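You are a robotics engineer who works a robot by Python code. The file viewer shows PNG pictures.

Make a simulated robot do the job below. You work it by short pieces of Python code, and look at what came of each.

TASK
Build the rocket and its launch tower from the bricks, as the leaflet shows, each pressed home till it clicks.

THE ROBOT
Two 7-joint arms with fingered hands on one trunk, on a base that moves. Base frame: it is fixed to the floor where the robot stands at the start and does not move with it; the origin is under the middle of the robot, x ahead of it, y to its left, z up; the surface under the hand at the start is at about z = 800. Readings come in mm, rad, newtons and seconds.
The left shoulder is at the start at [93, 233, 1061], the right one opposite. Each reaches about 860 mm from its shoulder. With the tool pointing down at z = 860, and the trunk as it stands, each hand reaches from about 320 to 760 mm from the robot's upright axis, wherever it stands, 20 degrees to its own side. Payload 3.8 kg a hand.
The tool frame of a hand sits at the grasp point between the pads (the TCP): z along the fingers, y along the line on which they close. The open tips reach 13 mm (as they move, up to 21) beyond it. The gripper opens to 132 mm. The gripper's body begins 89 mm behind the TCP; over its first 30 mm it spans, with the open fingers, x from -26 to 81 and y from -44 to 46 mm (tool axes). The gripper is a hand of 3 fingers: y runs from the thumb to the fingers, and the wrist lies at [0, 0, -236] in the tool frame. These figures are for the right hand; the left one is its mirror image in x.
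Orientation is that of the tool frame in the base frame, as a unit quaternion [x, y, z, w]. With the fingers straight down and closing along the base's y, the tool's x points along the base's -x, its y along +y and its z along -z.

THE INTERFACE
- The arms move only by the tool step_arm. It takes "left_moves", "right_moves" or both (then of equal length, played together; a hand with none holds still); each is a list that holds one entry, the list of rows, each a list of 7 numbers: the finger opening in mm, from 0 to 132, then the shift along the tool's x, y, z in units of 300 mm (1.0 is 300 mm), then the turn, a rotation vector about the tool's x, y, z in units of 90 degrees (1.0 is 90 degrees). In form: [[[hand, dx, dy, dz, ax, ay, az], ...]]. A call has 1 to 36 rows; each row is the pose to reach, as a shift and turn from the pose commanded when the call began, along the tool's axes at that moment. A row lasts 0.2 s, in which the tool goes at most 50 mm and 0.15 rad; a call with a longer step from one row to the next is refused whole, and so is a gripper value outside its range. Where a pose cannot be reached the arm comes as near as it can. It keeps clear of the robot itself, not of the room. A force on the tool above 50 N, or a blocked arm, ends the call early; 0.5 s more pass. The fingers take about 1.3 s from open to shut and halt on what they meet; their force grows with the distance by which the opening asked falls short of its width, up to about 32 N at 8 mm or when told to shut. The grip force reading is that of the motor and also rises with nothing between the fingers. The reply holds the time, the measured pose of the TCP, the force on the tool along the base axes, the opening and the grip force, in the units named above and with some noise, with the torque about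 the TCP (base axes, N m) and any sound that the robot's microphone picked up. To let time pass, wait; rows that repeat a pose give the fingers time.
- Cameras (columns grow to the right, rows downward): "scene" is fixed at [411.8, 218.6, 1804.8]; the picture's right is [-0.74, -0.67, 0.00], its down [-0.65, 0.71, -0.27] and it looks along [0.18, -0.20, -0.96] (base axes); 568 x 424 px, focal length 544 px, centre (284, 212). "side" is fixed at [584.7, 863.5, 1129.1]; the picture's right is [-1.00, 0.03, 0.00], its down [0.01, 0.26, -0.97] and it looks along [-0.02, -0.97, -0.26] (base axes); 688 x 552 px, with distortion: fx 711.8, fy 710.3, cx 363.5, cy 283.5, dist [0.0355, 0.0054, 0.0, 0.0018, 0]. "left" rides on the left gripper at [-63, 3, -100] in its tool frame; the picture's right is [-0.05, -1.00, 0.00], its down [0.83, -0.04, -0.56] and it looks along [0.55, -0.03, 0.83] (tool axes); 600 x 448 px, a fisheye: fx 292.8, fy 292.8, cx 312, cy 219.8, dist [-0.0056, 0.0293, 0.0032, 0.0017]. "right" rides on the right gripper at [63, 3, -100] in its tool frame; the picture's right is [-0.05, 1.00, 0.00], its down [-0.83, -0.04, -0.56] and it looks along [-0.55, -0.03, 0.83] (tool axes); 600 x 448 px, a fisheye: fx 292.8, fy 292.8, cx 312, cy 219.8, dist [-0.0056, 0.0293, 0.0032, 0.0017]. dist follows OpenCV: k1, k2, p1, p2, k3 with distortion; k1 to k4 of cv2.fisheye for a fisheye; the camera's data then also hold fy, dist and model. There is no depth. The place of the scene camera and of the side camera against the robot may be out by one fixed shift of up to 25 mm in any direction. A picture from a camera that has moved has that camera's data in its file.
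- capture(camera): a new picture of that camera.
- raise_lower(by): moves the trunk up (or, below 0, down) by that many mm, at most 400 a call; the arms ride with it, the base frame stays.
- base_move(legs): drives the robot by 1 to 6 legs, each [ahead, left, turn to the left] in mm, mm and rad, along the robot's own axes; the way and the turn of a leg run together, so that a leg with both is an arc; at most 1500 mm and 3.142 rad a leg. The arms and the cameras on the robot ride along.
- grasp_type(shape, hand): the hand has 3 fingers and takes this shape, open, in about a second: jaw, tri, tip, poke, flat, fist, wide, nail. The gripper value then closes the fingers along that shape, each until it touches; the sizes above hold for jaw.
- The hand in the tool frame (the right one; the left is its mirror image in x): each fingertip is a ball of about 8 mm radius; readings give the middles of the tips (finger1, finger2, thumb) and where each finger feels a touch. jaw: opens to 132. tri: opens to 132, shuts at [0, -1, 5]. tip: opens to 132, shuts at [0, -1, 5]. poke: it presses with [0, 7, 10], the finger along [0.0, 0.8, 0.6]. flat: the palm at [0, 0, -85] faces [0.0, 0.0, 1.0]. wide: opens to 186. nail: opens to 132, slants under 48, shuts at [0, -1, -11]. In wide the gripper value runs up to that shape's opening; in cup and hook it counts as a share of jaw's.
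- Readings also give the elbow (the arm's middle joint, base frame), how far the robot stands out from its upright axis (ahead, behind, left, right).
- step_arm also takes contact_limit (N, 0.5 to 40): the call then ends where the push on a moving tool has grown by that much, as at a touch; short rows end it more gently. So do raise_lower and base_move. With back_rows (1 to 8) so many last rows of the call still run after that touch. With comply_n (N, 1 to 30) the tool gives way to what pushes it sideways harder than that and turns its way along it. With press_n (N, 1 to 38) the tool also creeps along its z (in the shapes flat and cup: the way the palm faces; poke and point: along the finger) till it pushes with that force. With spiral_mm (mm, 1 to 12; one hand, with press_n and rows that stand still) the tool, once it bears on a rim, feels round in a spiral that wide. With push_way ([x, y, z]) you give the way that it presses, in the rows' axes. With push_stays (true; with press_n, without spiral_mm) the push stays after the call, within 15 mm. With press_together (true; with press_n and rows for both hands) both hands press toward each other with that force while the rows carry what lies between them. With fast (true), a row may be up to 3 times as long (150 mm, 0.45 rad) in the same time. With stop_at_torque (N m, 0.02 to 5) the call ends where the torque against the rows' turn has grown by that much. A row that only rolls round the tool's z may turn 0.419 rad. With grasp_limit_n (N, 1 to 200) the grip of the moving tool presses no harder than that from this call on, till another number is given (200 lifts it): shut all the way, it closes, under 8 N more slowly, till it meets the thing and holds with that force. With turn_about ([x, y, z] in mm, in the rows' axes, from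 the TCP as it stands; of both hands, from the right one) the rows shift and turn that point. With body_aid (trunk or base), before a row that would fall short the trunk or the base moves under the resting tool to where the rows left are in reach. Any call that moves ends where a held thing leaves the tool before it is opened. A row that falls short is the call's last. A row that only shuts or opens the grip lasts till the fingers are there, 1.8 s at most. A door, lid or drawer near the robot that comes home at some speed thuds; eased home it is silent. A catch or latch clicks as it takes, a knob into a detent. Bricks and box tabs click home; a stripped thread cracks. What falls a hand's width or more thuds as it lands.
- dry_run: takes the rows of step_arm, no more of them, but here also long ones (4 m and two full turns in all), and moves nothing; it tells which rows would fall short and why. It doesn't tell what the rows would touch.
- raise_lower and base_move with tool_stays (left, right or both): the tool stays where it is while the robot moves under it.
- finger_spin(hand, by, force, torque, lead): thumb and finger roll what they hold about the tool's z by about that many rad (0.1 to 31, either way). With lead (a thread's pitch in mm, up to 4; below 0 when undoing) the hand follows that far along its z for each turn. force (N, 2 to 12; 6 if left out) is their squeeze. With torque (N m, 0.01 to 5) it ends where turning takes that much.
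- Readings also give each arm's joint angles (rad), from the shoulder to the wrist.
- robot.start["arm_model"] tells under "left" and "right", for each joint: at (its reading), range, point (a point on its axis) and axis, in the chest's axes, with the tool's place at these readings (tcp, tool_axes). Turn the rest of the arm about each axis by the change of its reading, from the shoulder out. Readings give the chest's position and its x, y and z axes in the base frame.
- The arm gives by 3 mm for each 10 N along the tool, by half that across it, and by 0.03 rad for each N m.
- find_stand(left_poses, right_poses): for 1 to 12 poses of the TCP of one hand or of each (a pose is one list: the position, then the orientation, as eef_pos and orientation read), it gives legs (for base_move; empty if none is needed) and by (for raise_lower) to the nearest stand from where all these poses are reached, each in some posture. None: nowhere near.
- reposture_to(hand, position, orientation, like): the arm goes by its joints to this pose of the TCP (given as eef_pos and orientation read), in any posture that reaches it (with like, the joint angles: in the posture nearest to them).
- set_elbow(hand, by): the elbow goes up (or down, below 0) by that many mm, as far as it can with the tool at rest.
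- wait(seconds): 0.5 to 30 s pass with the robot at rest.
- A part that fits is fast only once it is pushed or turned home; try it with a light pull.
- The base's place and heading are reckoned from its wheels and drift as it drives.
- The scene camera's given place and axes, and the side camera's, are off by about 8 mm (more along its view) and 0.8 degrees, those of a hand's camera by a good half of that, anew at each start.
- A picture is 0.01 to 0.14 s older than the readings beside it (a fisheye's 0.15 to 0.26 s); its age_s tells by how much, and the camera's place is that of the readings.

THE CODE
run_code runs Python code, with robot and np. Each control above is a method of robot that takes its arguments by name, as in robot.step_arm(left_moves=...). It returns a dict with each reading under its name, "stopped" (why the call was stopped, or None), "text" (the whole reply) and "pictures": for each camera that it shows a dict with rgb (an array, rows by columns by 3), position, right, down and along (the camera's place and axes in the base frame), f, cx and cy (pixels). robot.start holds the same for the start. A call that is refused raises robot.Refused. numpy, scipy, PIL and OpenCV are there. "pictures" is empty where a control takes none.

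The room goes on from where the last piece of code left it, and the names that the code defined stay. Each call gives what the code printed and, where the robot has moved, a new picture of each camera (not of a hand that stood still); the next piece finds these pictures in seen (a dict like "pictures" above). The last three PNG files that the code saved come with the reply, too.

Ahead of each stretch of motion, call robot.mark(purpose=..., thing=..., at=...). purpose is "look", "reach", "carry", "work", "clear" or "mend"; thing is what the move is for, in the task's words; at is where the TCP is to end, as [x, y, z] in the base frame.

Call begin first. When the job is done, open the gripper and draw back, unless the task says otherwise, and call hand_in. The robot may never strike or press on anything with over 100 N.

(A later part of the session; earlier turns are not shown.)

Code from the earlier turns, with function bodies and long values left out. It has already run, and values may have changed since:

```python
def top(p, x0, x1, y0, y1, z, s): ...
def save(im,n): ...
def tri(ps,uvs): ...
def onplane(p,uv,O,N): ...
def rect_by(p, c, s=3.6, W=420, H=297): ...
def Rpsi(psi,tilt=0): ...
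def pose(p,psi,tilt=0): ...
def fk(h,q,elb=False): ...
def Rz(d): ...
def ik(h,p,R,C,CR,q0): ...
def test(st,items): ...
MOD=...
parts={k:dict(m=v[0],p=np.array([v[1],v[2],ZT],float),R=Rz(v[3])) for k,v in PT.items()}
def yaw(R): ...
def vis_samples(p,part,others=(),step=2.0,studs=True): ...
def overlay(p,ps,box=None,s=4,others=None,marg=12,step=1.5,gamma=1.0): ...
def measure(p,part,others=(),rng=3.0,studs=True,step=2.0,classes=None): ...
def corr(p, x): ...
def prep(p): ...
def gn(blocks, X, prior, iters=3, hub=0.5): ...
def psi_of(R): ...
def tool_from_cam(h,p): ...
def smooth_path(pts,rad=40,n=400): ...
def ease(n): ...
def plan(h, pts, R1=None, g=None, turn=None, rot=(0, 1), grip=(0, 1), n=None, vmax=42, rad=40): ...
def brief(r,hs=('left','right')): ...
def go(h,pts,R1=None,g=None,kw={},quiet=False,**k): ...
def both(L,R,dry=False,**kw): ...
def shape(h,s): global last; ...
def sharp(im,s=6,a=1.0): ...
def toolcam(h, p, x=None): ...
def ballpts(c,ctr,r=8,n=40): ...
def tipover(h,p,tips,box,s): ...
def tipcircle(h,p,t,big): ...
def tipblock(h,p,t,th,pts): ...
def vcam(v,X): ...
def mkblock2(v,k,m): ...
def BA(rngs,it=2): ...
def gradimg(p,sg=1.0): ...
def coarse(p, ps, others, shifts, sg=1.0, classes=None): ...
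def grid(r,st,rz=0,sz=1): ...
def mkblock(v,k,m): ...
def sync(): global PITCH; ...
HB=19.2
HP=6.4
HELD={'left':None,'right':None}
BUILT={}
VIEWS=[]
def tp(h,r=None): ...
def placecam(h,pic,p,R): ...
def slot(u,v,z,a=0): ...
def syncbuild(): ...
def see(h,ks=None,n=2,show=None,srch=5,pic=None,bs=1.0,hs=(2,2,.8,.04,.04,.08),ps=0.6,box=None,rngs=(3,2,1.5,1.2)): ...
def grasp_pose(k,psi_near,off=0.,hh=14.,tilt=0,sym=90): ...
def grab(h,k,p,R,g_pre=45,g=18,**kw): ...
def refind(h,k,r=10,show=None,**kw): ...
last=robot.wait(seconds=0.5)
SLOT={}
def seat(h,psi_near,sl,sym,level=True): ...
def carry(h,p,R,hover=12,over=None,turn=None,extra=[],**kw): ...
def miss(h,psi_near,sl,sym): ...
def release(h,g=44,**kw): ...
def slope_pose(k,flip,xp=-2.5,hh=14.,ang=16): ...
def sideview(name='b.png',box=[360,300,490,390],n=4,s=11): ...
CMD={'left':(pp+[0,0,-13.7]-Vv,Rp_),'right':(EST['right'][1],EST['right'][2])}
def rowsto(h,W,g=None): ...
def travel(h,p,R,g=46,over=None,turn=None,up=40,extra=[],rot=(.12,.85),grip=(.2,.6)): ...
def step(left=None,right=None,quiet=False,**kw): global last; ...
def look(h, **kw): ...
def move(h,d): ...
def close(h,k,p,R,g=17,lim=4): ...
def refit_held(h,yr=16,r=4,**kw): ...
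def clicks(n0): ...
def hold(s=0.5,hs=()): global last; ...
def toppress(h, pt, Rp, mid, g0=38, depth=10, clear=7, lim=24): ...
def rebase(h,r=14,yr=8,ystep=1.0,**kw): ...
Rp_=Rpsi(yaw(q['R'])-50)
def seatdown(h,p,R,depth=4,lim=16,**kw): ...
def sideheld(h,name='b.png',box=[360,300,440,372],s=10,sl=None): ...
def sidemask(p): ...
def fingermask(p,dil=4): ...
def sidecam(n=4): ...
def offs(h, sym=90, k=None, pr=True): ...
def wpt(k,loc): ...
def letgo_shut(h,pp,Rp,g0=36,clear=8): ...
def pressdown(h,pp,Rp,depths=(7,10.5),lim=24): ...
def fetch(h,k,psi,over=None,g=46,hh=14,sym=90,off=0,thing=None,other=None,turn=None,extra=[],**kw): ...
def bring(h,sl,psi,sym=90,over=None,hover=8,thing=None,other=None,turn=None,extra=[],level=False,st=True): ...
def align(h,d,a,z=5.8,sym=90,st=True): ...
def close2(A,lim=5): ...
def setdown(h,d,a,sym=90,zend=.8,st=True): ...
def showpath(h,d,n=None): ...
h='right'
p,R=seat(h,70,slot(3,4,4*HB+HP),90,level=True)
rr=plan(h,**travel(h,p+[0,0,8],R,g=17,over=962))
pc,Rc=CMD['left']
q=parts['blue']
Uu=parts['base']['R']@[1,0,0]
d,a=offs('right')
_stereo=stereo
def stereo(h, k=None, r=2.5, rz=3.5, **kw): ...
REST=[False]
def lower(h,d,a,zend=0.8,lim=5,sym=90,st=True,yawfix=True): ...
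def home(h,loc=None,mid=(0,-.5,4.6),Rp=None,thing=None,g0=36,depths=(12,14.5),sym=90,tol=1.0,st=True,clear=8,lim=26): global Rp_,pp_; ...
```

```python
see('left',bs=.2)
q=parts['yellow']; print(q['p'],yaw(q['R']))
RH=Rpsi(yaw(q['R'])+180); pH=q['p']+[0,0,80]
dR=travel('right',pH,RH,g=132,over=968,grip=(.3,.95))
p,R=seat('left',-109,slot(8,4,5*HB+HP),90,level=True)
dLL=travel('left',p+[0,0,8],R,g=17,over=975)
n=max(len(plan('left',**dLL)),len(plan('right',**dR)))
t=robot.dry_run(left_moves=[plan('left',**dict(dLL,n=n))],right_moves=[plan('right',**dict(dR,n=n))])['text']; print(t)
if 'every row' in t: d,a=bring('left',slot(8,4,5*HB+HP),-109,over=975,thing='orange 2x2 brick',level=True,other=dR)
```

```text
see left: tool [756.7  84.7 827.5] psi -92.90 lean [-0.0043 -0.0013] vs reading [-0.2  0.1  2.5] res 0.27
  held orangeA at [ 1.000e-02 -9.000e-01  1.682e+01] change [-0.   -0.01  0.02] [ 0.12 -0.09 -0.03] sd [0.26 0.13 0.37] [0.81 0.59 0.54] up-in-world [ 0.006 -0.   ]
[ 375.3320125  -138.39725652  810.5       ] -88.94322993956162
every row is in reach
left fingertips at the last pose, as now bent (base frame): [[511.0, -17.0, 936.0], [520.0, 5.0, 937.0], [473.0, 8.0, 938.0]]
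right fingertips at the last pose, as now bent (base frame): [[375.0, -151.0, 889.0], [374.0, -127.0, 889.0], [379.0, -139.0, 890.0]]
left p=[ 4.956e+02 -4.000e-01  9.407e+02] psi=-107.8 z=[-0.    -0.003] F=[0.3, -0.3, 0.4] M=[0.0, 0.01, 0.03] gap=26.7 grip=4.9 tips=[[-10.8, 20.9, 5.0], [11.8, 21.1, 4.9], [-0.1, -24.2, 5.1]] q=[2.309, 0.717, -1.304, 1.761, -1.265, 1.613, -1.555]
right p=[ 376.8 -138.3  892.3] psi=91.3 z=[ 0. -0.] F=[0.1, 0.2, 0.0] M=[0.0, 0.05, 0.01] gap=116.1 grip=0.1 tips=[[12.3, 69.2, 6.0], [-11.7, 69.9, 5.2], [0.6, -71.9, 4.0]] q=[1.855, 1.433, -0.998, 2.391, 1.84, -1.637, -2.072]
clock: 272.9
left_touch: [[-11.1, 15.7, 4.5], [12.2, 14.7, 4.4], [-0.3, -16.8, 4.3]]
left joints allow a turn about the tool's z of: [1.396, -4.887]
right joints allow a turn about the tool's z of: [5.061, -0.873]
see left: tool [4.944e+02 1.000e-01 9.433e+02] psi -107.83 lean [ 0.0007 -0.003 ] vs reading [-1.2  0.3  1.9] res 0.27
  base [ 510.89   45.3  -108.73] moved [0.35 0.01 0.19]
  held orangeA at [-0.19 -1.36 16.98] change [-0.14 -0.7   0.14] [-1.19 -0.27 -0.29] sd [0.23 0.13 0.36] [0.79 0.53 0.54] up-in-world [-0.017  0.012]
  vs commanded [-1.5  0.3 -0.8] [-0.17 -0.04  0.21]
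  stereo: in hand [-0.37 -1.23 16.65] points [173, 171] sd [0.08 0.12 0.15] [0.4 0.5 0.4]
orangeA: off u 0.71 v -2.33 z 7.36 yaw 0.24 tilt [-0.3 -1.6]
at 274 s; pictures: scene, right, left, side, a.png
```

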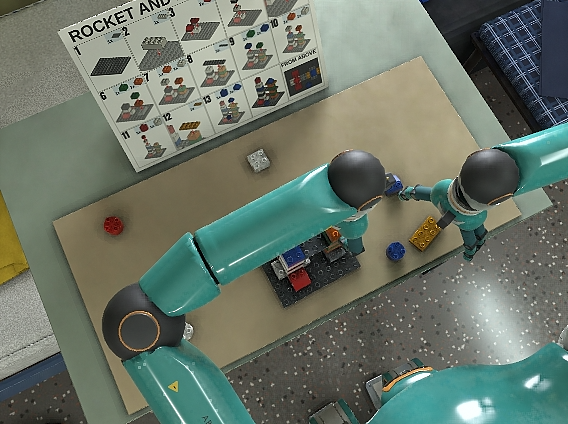

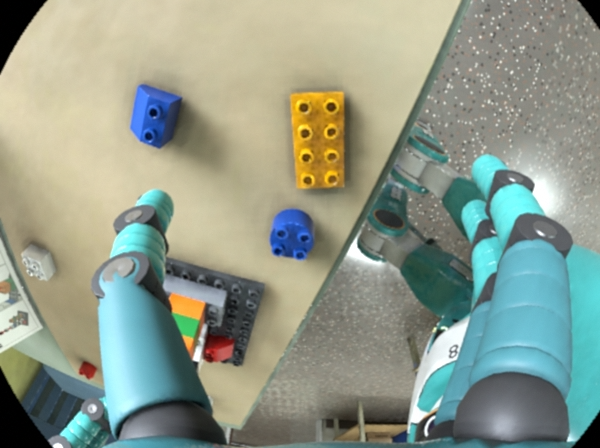

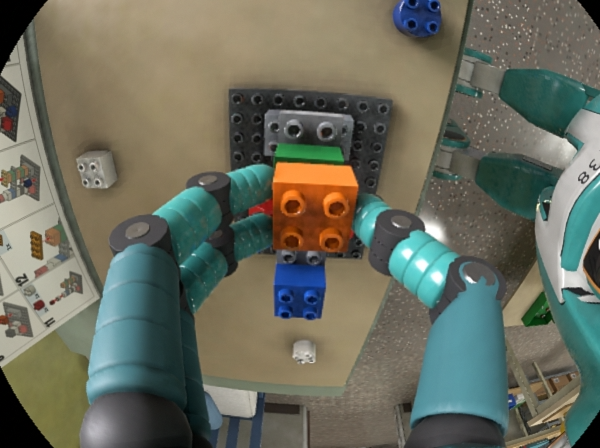

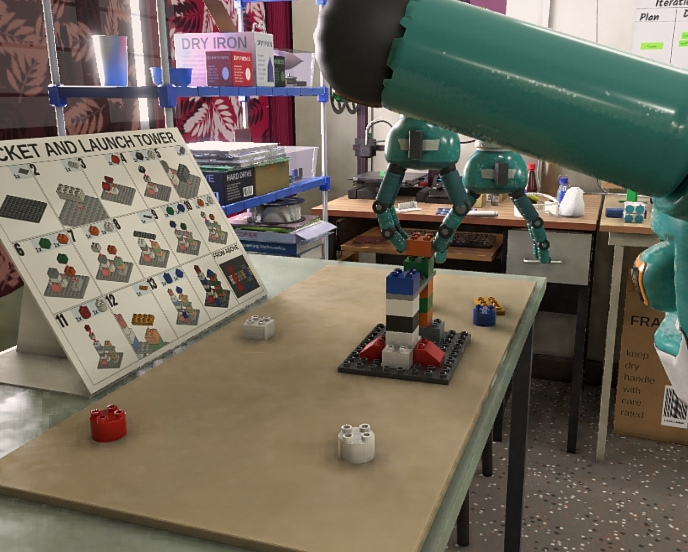

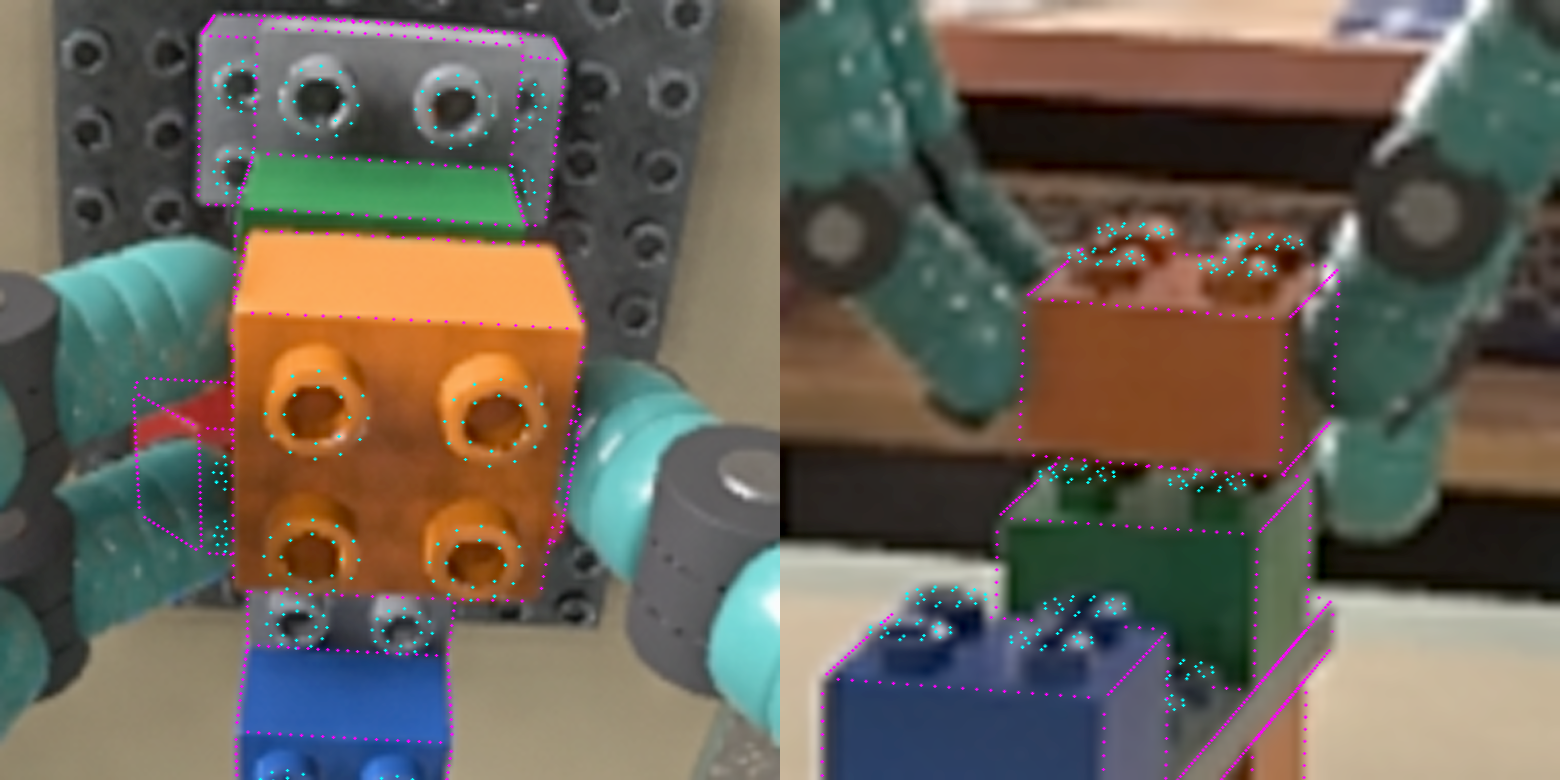

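```python
def setdown(h,d,a,sym=90,zend=.8,st=True):
    for i in range(2):
        if np.linalg.norm(d[:2])>1.3 or abs(a)>1.2: d,a=align(h,d*[.8,.8,1],a,sym=sym,st=st)
    if np.linalg.norm(d[:2])<=1.3: d,a=lower(h,d,a,sym=sym,zend=zend,st=st)
    return d,a
d,a=setdown('left',d,a)
if np.linalg.norm(d[:2])<.75 and abs(a)<1.5: home('left',thing='orange 2x2 brick')
```

```text
left p=[4.971e+02 5.000e-01 9.405e+02] psi=-107.7 z=[ 0.001 -0.004] F=[-0.2, 0.6, 0.3] M=[0.0, -0.01, -0.02] gap=26.7 grip=4.6 tips=[[-10.8, 20.9, 5.0], [11.8, 21.1, 4.9], [-0.1, -24.2, 5.1]] q=[2.306, 0.719, -1.304, 1.758, -1.269, 1.613, -1.562]
clock: 274.8
left_mean force: [-0.32, 0.36, -0.18]
left_touch: [[-11.1, 15.3, 4.8], [12.0, 15.0, 4.8], [0.3, -17.2, 3.4]]
right_mean force: [-0.14, -0.14, 0.27]
see left: tool [4.966e+02 1.000e-01 9.420e+02] psi -107.78 lean [ 0.0009 -0.003 ] vs reading [-0.3 -0.3  2.3] res 0.26
  base [ 510.83   45.33 -108.69] moved [-0.06  0.03  0.04]
  held orangeA at [-0.22 -1.19 16.89] change [0.15 0.03 0.24] [-0.05 -0.01  0.1 ] sd [0.24 0.13 0.37] [0.79 0.52 0.56] up-in-world [-0.026  0.014]
  vs commanded [ 0.2 -0.   0.2] [-0.   -0.01  0.06]
  stereo: in hand [-0.53 -1.1  16.42] points [170, 168] sd [0.09 0.12 0.15] [0.4 0.5 0.4]
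orangeA: off u 0.25 v -0.05 z 6.25 yaw 0.10 tilt [-0.5 -1.9]
left p=[4.969e+02 1.000e-01 9.377e+02] psi=-107.8 z=[ 0.004 -0.005] F=[-0.9, 0.4, 4.3] M=[0.04, 0.01, 0.0] gap=27.3 grip=4.9 tips=[[-10.8, 20.9, 5.0], [11.8, 21.1, 4.9], [0.0, -23.0, 4.2]] q=[2.299, 0.717, -1.307, 1.761, -1.276, 1.606, -1.56]
clock: 276.9
left_mean force: [-0.44, 0.49, 4.06]
left_touch: [[-11.1, 14.8, 5.3], [12.2, 14.5, 5.0], [-1.0, -16.6, 3.7]]
right_mean force: [0.14, 0.35, -0.03]
see left: tool [496.5   0.  938.2] psi -107.82 lean [ 0.0018 -0.0038] vs reading [-0.4 -0.4  0.7] res 0.25
  base [ 510.82   45.37 -108.68] moved [-0.01  0.04  0.01]
  held orangeA at [-0.15 -1.04 16.27] change [ 0.32  0.21 -0.14] [0.76 0.29 0.18] sd [0.24 0.14 0.36] [0.79 0.53 0.55] up-in-world [-0.019  0.01 ]
  stereo: in hand [-0.35 -0.98 15.79] points [168, 182] sd [0.09 0.12 0.14] [0.5 0.5 0.4]
orangeA: off u 0.21 v -0.01 z 3.06 yaw -0.05 tilt [-0.  -1.4]
left p=[ 4.955e+02 -9.000e-01  9.619e+02] psi=-107.8 z=[ 0.001 -0.004] F=[-0.3, -0.2, -0.1] M=[0.0, 0.0, 0.0] gap=0.2 grip=14.5 tips=[[-12.4, 5.7, 4.8], [11.9, 6.4, 4.9], [0.7, -5.2, 3.8]] q=[2.334, 0.717, -1.278, 1.73, -1.237, 1.649, -1.569]
clock: 281.1
left joints allow a turn about the tool's z of: [1.396, -4.887]
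see left: tool [ 4.956e+02 -5.000e-01  9.636e+02] psi -107.82 lean [ 0.0004 -0.0037] vs reading [-0.   0.2  2.1] res 0.27
  base [ 510.96   45.32 -108.79] moved [ 0.14 -0.05 -0.11]
  vs commanded [-0.4 -0.5  0.4] [-0.21 -0.02 -0.05]
points [92, 196] sd [0.11 0.13 0.16] [0.6 0.6 0.5]
orangeA: off u -0.01 v -0.19 z 3.24 yaw 0.47 tilt [ 0.2 -0.6]
left p=[497.1  -1.5 950.2] psi=-107.8 z=[ 0.003 -0.015] F=[0.0, -0.5, 19.9] M=[-0.07, -0.07, 0.01] gap=0.2 grip=15.6 tips=[[-11.5, 0.7, 3.2], [12.1, 3.2, 2.1], [0.1, -1.9, 2.8]] q=[2.311, 0.721, -1.283, 1.751, -1.265, 1.628, -1.562]
clock: 289.2
left joints allow a turn about the tool's z of: [1.396, -4.887]
heard: click
CLICKS [' click']
see left: tool [ 4.964e+02 -5.000e-01  9.530e+02] psi -107.77 lean [ 0.0047 -0.0138] vs reading [-0.3  1.4  3. ] res 0.25
  base [ 510.88   45.23 -108.74] moved [-0.08 -0.09  0.05]
points [84, 164] sd [0.11 0.14 0.17] [0.6 0.6 0.5]
orangeA: off u 0.06 v -0.08 z -0.11 yaw 0.43 tilt [-0.3 -0.4]
at 289 s; pictures: scene, left, side, a.png, b.png
```

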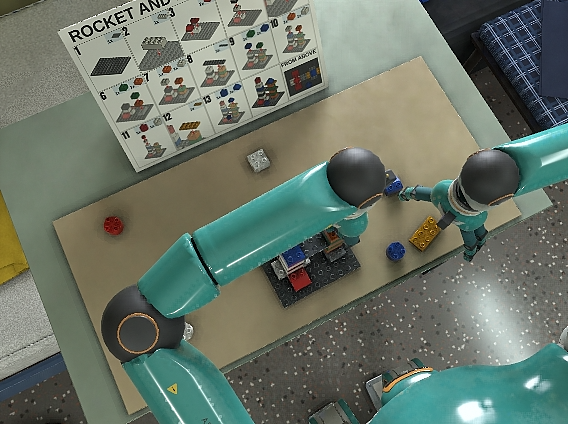

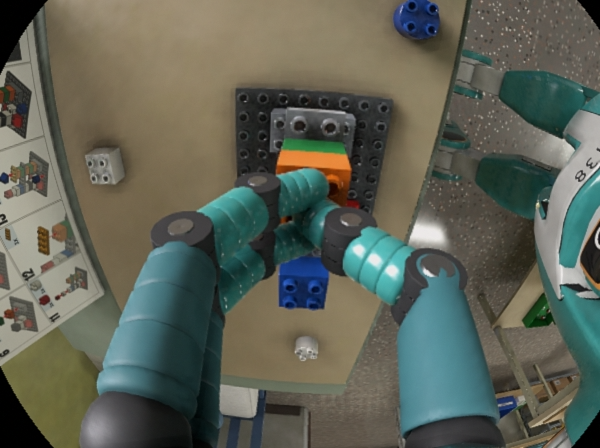

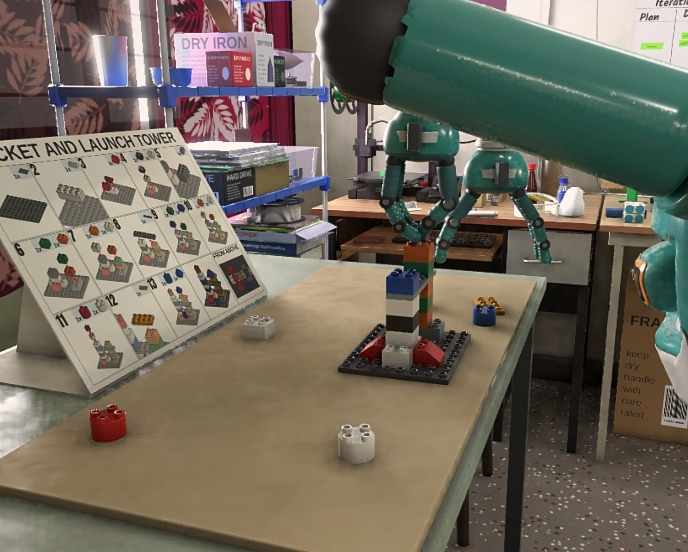

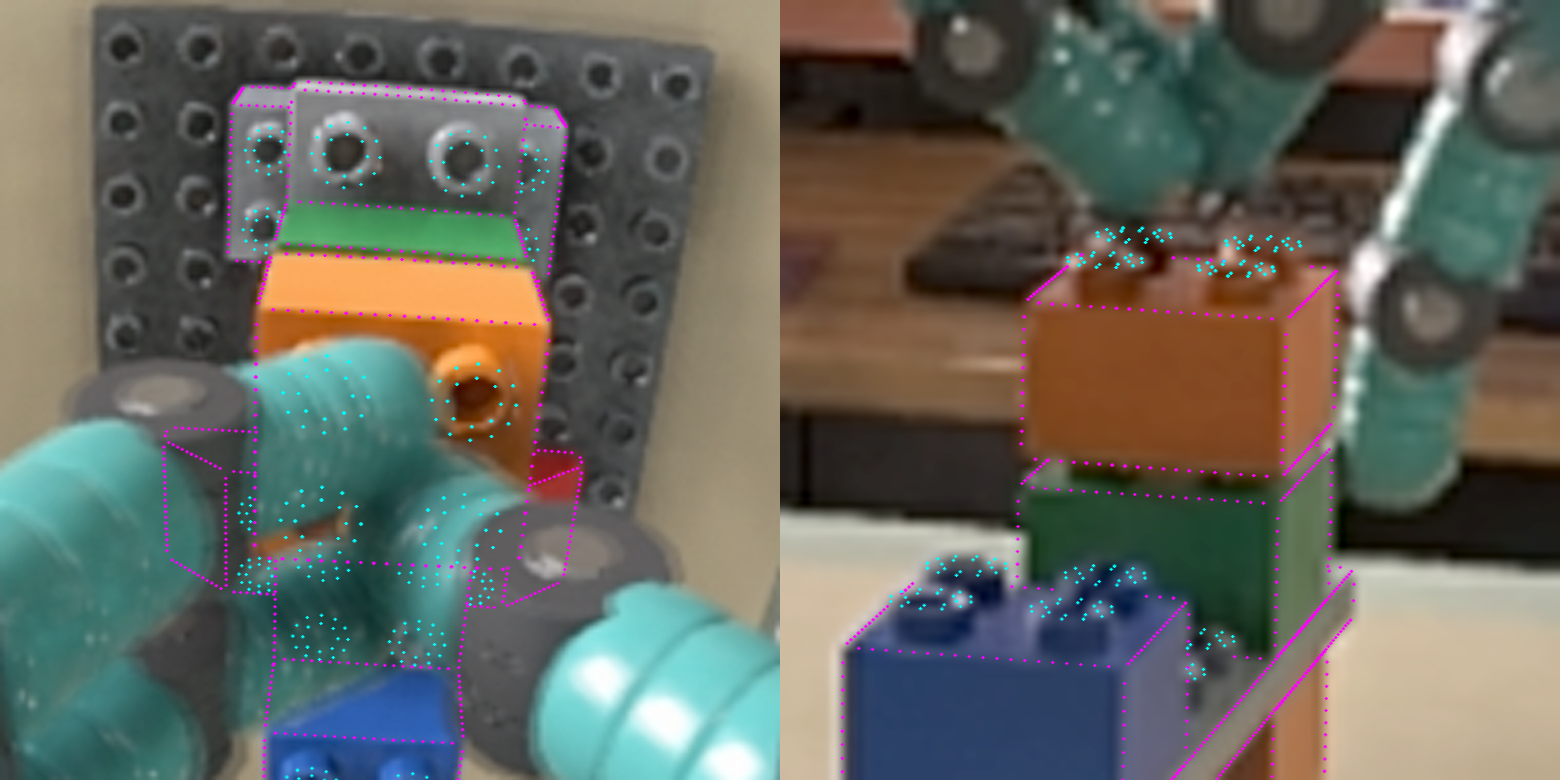

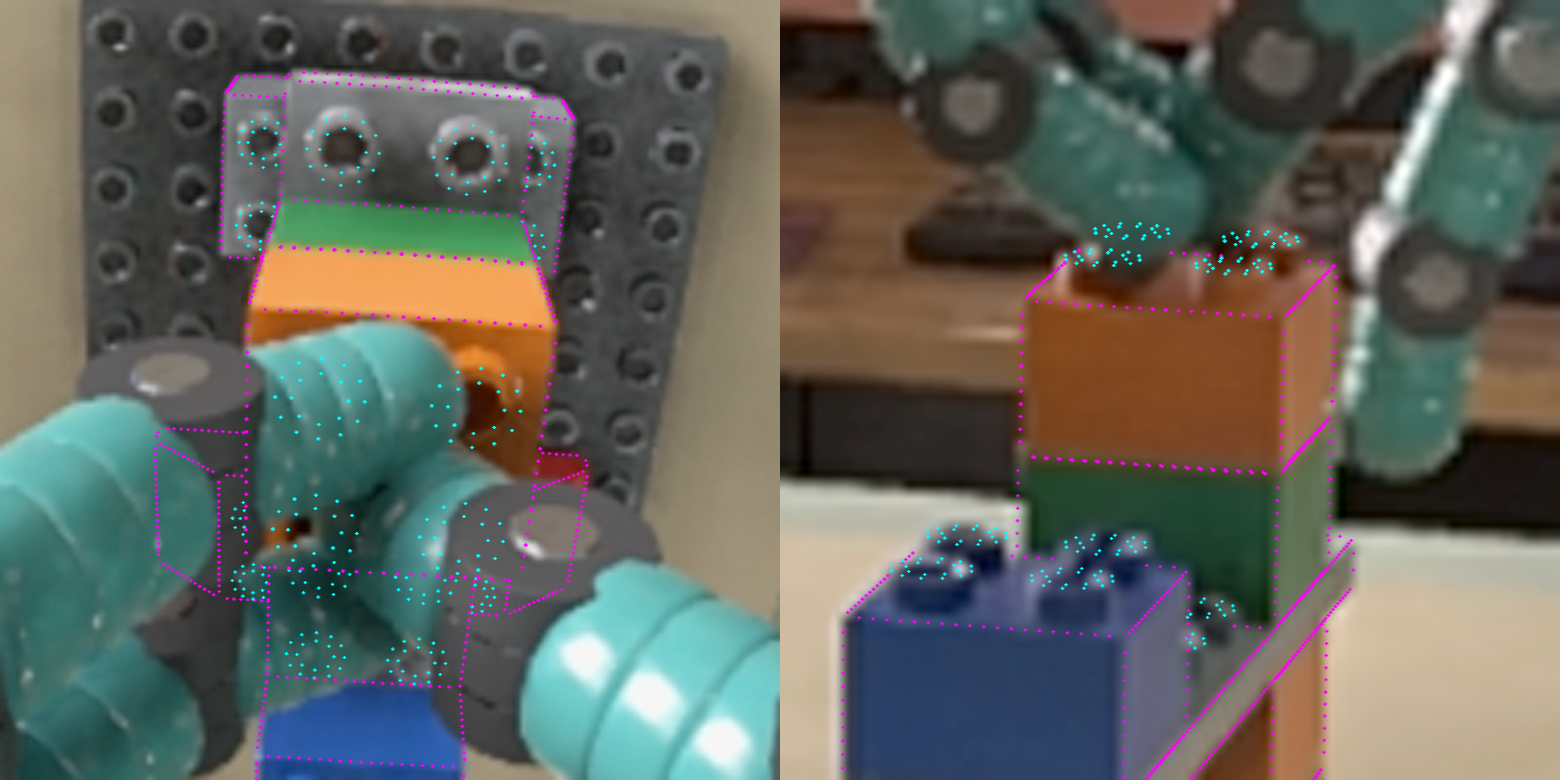

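```python
p,R=grasp_pose('whiteB',-108,hh=12.5)
t=robot.dry_run(left_moves=[plan('left',**travel('left',p,R,g=46,over=985))])['text']; print(t)
if 'every row' in t: pL,RL=fetch('left','whiteB',-108,over=985,hh=12.5,thing='white 2x2 brick',box=[200,100,440,300],bs=.2)
```

```text
every row is in reach
left fingertips at the last pose, as now bent (base frame): [[700.0, -42.0, 823.0], [708.0, -19.0, 824.0], [701.0, -29.0, 824.0]]
left p=[702.  -29.7 826.7] psi=-108.3 z=[0.002 0.004] F=[0.3, -0.2, -0.2] M=[-0.01, 0.0, -0.01] gap=46.0 grip=0.0 tips=[[-12.3, 31.4, 5.1], [12.3, 30.9, 5.3], [-0.3, -32.1, 4.5]] q=[2.105, 0.483, -1.407, 0.871, -1.473, 1.539, -2.29]
clock: 291.8
left joints allow a turn about the tool's z of: [0.698, -5.236]
see left: tool [702.3 -30.8 827.9] psi -108.22 lean [-0.0003  0.0032] vs reading [-0.  -0.6  2.1] res 0.26
  base [ 510.92   45.28 -108.66] moved [0.04 0.05 0.07]
  vs commanded [ 0.7 -0.2 -0.1] [ 0.19  0.02 -0.36]
grasp correction [-1.   0.   0.1] 0.4
at 292 s; pictures: scene, left, side, a.png
```

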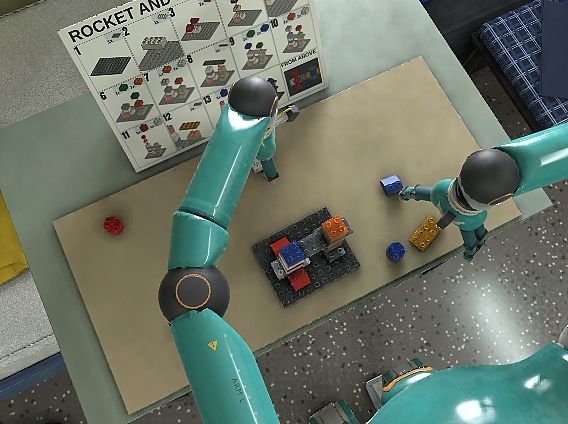

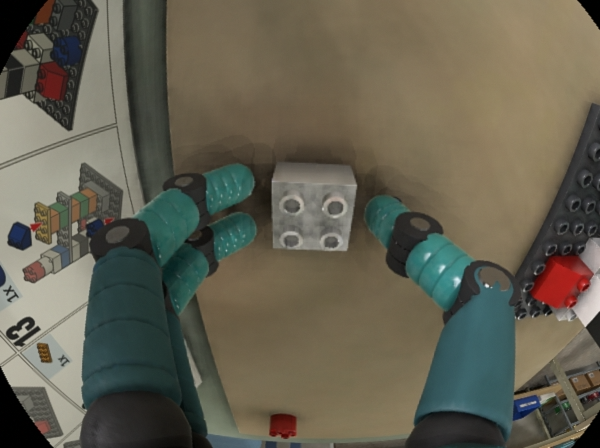

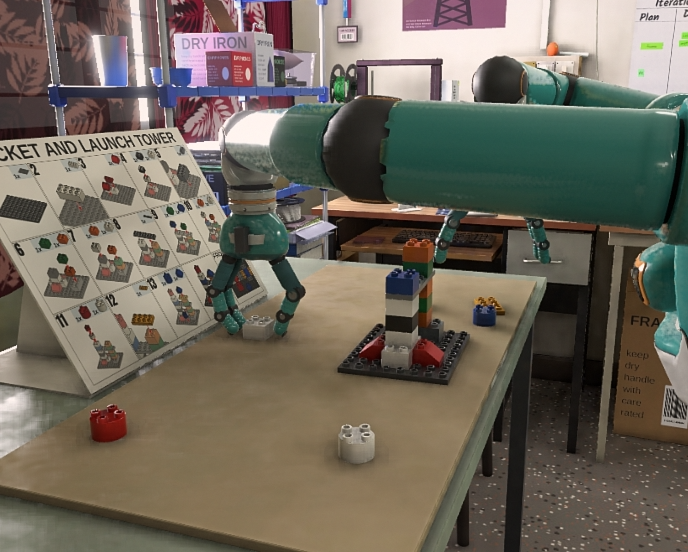

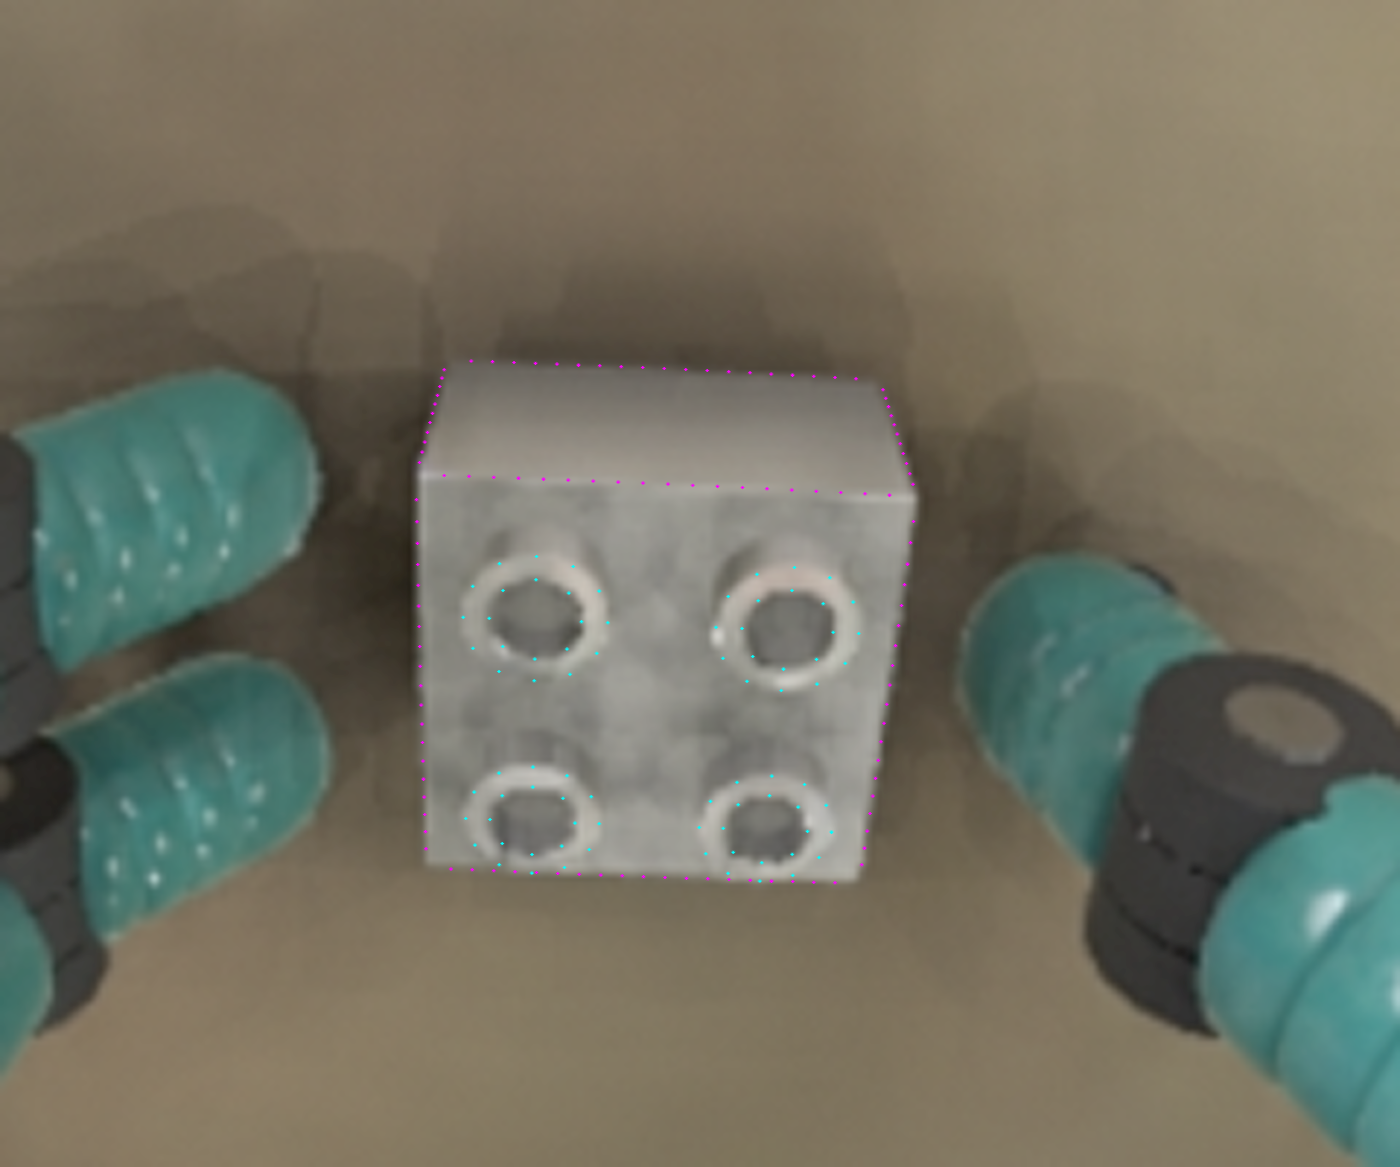

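```python
close('left','whiteB',pL,RL,lim=5); see('left',bs=.2)
assert np.linalg.norm(HELD['left'][1][:2])<2.5 and last['left_finger_gap']>24
d,a=bring('left',slot(3,4,5*HB+HP),-109,over=978,thing='white 2x2 brick',level=True)
```

```text
left p=[700.9 -30.  826.9] psi=-107.7 z=[-0.001  0.004] F=[-0.6, 0.2, 0.1] M=[0.03, 0.0, 0.02] gap=29.2 grip=5.1 tips=[[-11.5, 21.2, 5.0], [11.7, 22.3, 5.1], [-0.8, -23.2, 3.5]] q=[2.105, 0.487, -1.407, 0.88, -1.473, 1.538, -2.274]
clock: 293.5
left_touch: [[-11.6, 15.4, 5.3], [12.1, 16.0, 5.4], [0.0, -15.9, 3.6]]
left joints allow a turn about the tool's z of: [0.698, -5.236]
see left: tool [700.6 -30.5 827.6] psi -107.74 lean [-0.0008  0.0049] vs reading [-1.   0.1  1.6] res 0.26
  base [ 510.96   45.27 -108.61] moved [ 0.04 -0.    0.05]
  held whiteB at [ 0.38 -0.16 17.5 ] change [0.38 0.22 0.  ] [-0.09 -0.01  0.18] sd [0.26 0.13 0.39] [0.8  0.55 0.6 ] up-in-world [-0.001 -0.004]
left p=[520.6  76.  943.6] psi=-108.4 z=[-0.004  0.002] F=[0.7, 0.2, -0.2] M=[0.02, 0.01, 0.02] gap=27.9 grip=5.0 tips=[[-11.5, 21.2, 5.0], [11.7, 22.3, 5.1], [-0.8, -23.2, 3.5]] q=[2.238, 0.949, -1.26, 1.936, -1.253, 1.642, -1.625]
clock: 296.1
left_touch: [[-10.3, 16.4, 4.8], [11.8, 16.6, 4.6], [-0.1, -16.0, 3.6]]
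left joints allow a turn about the tool's z of: [1.396, -4.887]
see left: tool [520.2  75.4 945. ] psi -108.36 lean [-0.0028  0.004 ] vs reading [-0.6 -0.2  1.4] res 0.25
  base [ 511.52   45.44 -108.61] moved [ 0.55  0.17 -0.  ]
  held whiteB at [-1.46  0.1  17.84] change [-1.68  0.26  0.33] [ 0.02 -0.75  1.05] sd [0.3  0.17 0.62] [0.98 0.67 0.7 ] up-in-world [0.006 0.009]
  vs commanded [-1.   0.4  0.2] [0.23 0.16 0.07]
  stereo: in hand [-0.62 -0.65 20.29] points [148, 170] sd [0.1  0.13 0.14] [0.5 0.6 0.5]
whiteB: off u 1.27 v -2.11 z 5.45 yaw -0.24 tilt [-0.8  1.3]
at 297 s; pictures: scene, left, side, a.png
```

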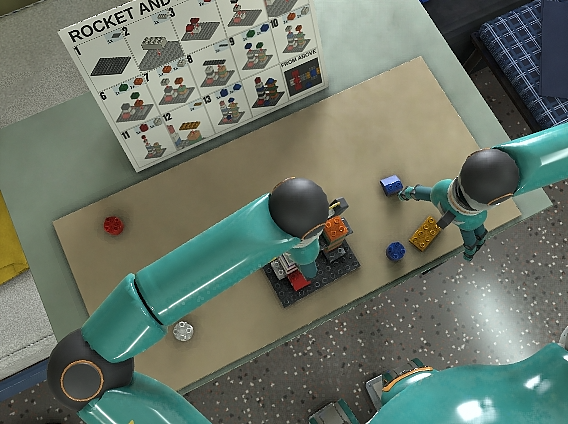

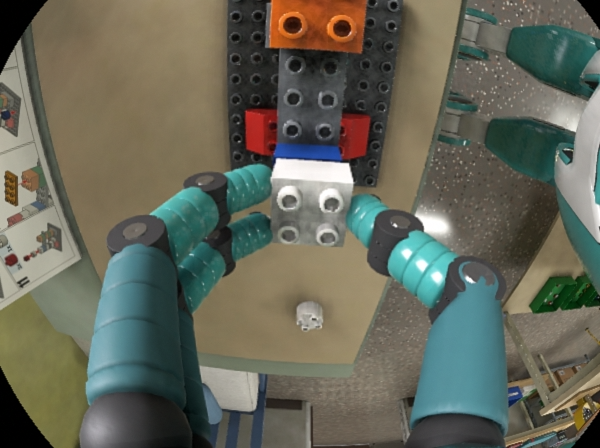

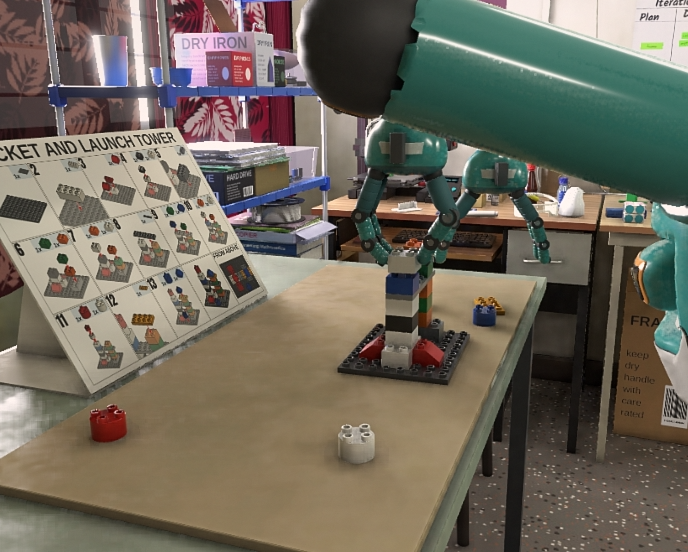

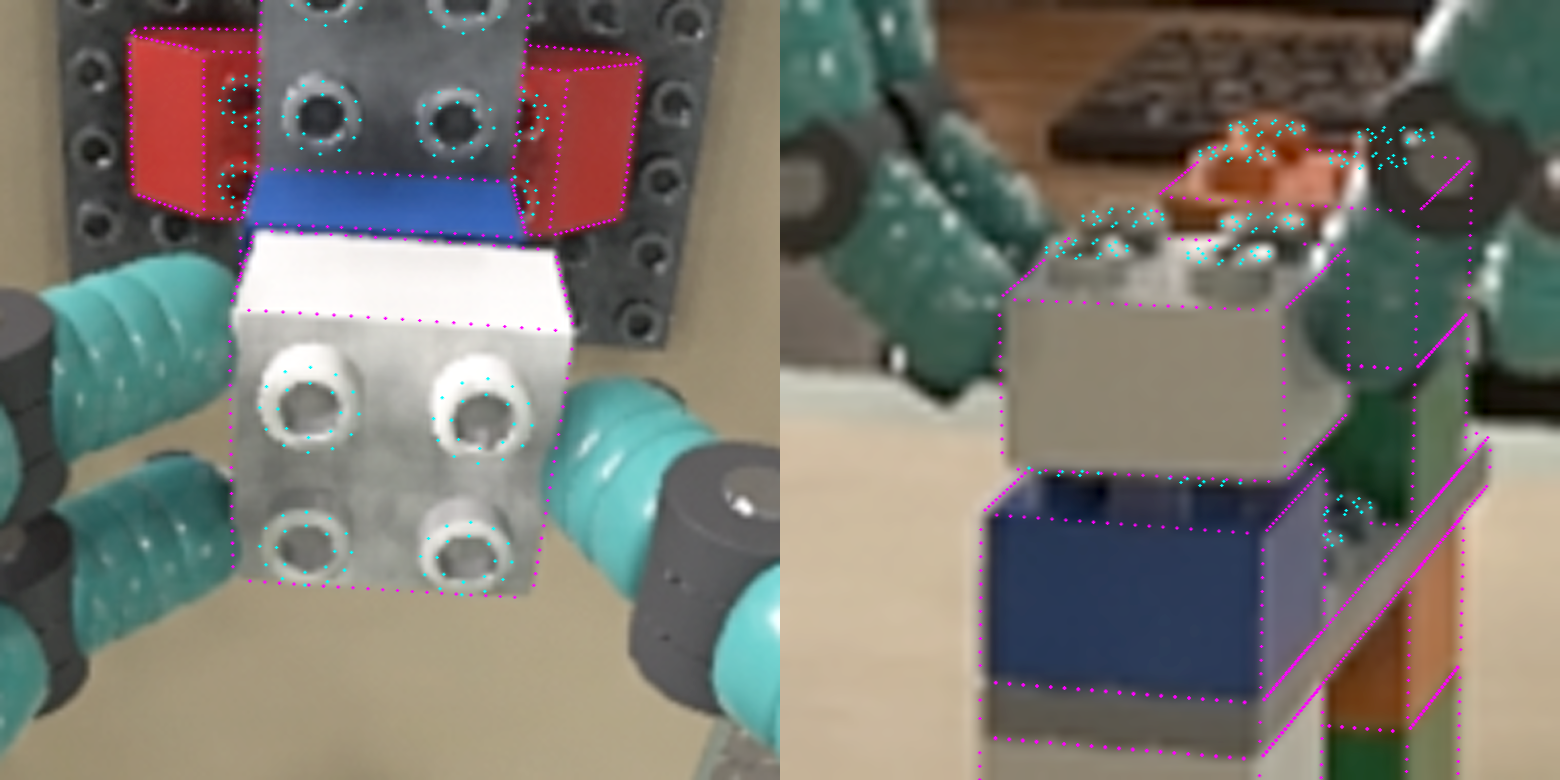

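```python
d,a=setdown('left',d,a)
if np.linalg.norm(d[:2])<.75 and abs(a)<1.5: home('left',thing='white 2x2 brick')
```

```text
left p=[522.2  75.  943.9] psi=-108.4 z=[-0.002  0.003] F=[-0.6, 0.0, 0.5] M=[-0.02, 0.01, -0.01] gap=27.9 grip=5.1 tips=[[-11.5, 21.2, 5.0], [11.7, 22.3, 5.1], [-0.8, -23.2, 3.5]] q=[2.236, 0.949, -1.26, 1.929, -1.253, 1.644, -1.632]
clock: 297.8
left_mean force: [0.28, 0.02, 0.29]
left_touch: [[-10.3, 16.0, 4.6], [12.0, 16.1, 5.0], [-0.1, -16.7, 3.9]]
right_mean force: [-0.14, 0.09, -0.33]
see left: tool [521.6  75.1 944.9] psi -108.36 lean [-0.0025  0.0043] vs reading [-0.1  0.2  1.1] res 0.26
  base [ 511.57   45.28 -108.63] moved [ 0.06 -0.16 -0.02]
  held whiteB at [-0.36 -0.75 20.94] change [ 0.38 -0.06  0.65] [ 0.13 -0.47  0.07] sd [0.25 0.12 0.42] [0.87 0.6  0.6 ] up-in-world [0.031 0.013]
  vs commanded [-0.5 -0.7 -0.5] [ 0.02 -0.02  0.  ]
  stereo: in hand [-0.63 -0.62 20.24] points [152, 160] sd [0.09 0.13 0.14] [0.5 0.5 0.4]
whiteB: off u 0.92 v -0.76 z 5.32 yaw -0.30 tilt [-0.6  1.3]
left p=[524.6  76.5 940.8] psi=-108.4 z=[-0.001  0.002] F=[1.0, 0.7, 3.8] M=[0.0, 0.0, -0.03] gap=27.9 grip=4.6 tips=[[-11.5, 21.2, 5.0], [11.7, 22.3, 5.1], [-0.8, -23.2, 3.5]] q=[2.229, 0.949, -1.262, 1.93, -1.262, 1.641, -1.634]
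clock: 299.8
left_mean force: [-0.04, -0.11, 3.99]
left_touch: [[-10.9, 15.8, 4.0], [12.1, 16.7, 5.2], [0.6, -15.4, 4.9]]
right_mean force: [0.06, 0.17, -0.31]
see left: tool [523.3  75.6 942. ] psi -108.35 lean [-0.0016  0.0037] vs reading [-0.8 -0.1  1.8] res 0.25
  base [ 512.4    45.41 -108.86] moved [ 0.83  0.13 -0.23]
  held whiteB at [-1.000e-02 -7.300e-01  2.051e+01] change [ 0.61 -0.17  0.27] [-0.18  0.04 -0.18] sd [0.26 0.12 0.43] [0.86 0.59 0.6 ] up-in-world [0.021 0.004]
  stereo: in hand [-0.41 -0.41 19.6 ] points [144, 157] sd [0.09 0.13 0.14] [0.5 0.6 0.4]
whiteB: off u 0.12 v 0.13 z 3.10 yaw -0.16 tilt [-0.3  0.4]
left p=[524.7  76.2 962.6] psi=-108.5 z=[ 0.005 -0.004] F=[-0.7, 0.2, 0.2] M=[0.0, 0.02, 0.01] gap=0.0 grip=14.9 tips=[[-11.9, 4.0, 4.8], [12.0, 3.7, 4.2], [-0.3, -4.1, 3.7]] q=[2.258, 0.955, -1.236, 1.909, -1.232, 1.672, -1.641]
clock: 304.1
left joints allow a turn about the tool's z of: [1.396, -4.887]
see left: tool [523.9  75.6 962.7] psi -108.39 lean [ 0.0037 -0.002 ] vs reading [-0.1 -0.   1.4] res 0.26
  base [ 512.53   45.44 -108.85] moved [0.13 0.03 0.01]
  vs commanded [ 0.7  0.2 -0.5] [-0.11 -0.21 -0.02]
points [84, 195] sd [0.11 0.13 0.15] [0.6 0.6 0.5]
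whiteB: off u 0.01 v -0.05 z 3.32 yaw -0.44 tilt [-0.4  0.8]
left p=[524.   76.2 950.3] psi=-108.4 z=[ 0.011 -0.009] F=[-0.8, 1.9, 18.3] M=[0.0, -0.06, 0.01] gap=0.0 grip=14.7 tips=[[-11.7, 0.1, 3.0], [12.1, 1.4, 3.7], [0.3, -2.4, 3.3]] q=[2.238, 0.953, -1.241, 1.927, -1.26, 1.655, -1.632]
clock: 306.1
left joints allow a turn about the tool's z of: [1.396, -4.887]
heard: click
CLICKS [' click']
see left: tool [523.8  75.2 952.6] psi -108.33 lean [ 0.0105 -0.0072] vs reading [-0.  -0.3  2.3] res 0.24
  base [ 512.55   45.79 -108.91] moved [ 0.01  0.35 -0.06]
points [80, 157] sd [0.1  0.14 0.16] [0.6 0.6 0.5]
whiteB: off u 0.06 v 0.06 z -0.12 yaw -0.27 tilt [-0.5  0.3]
at 306 s; pictures: scene, left, side, a.png, b.png
```

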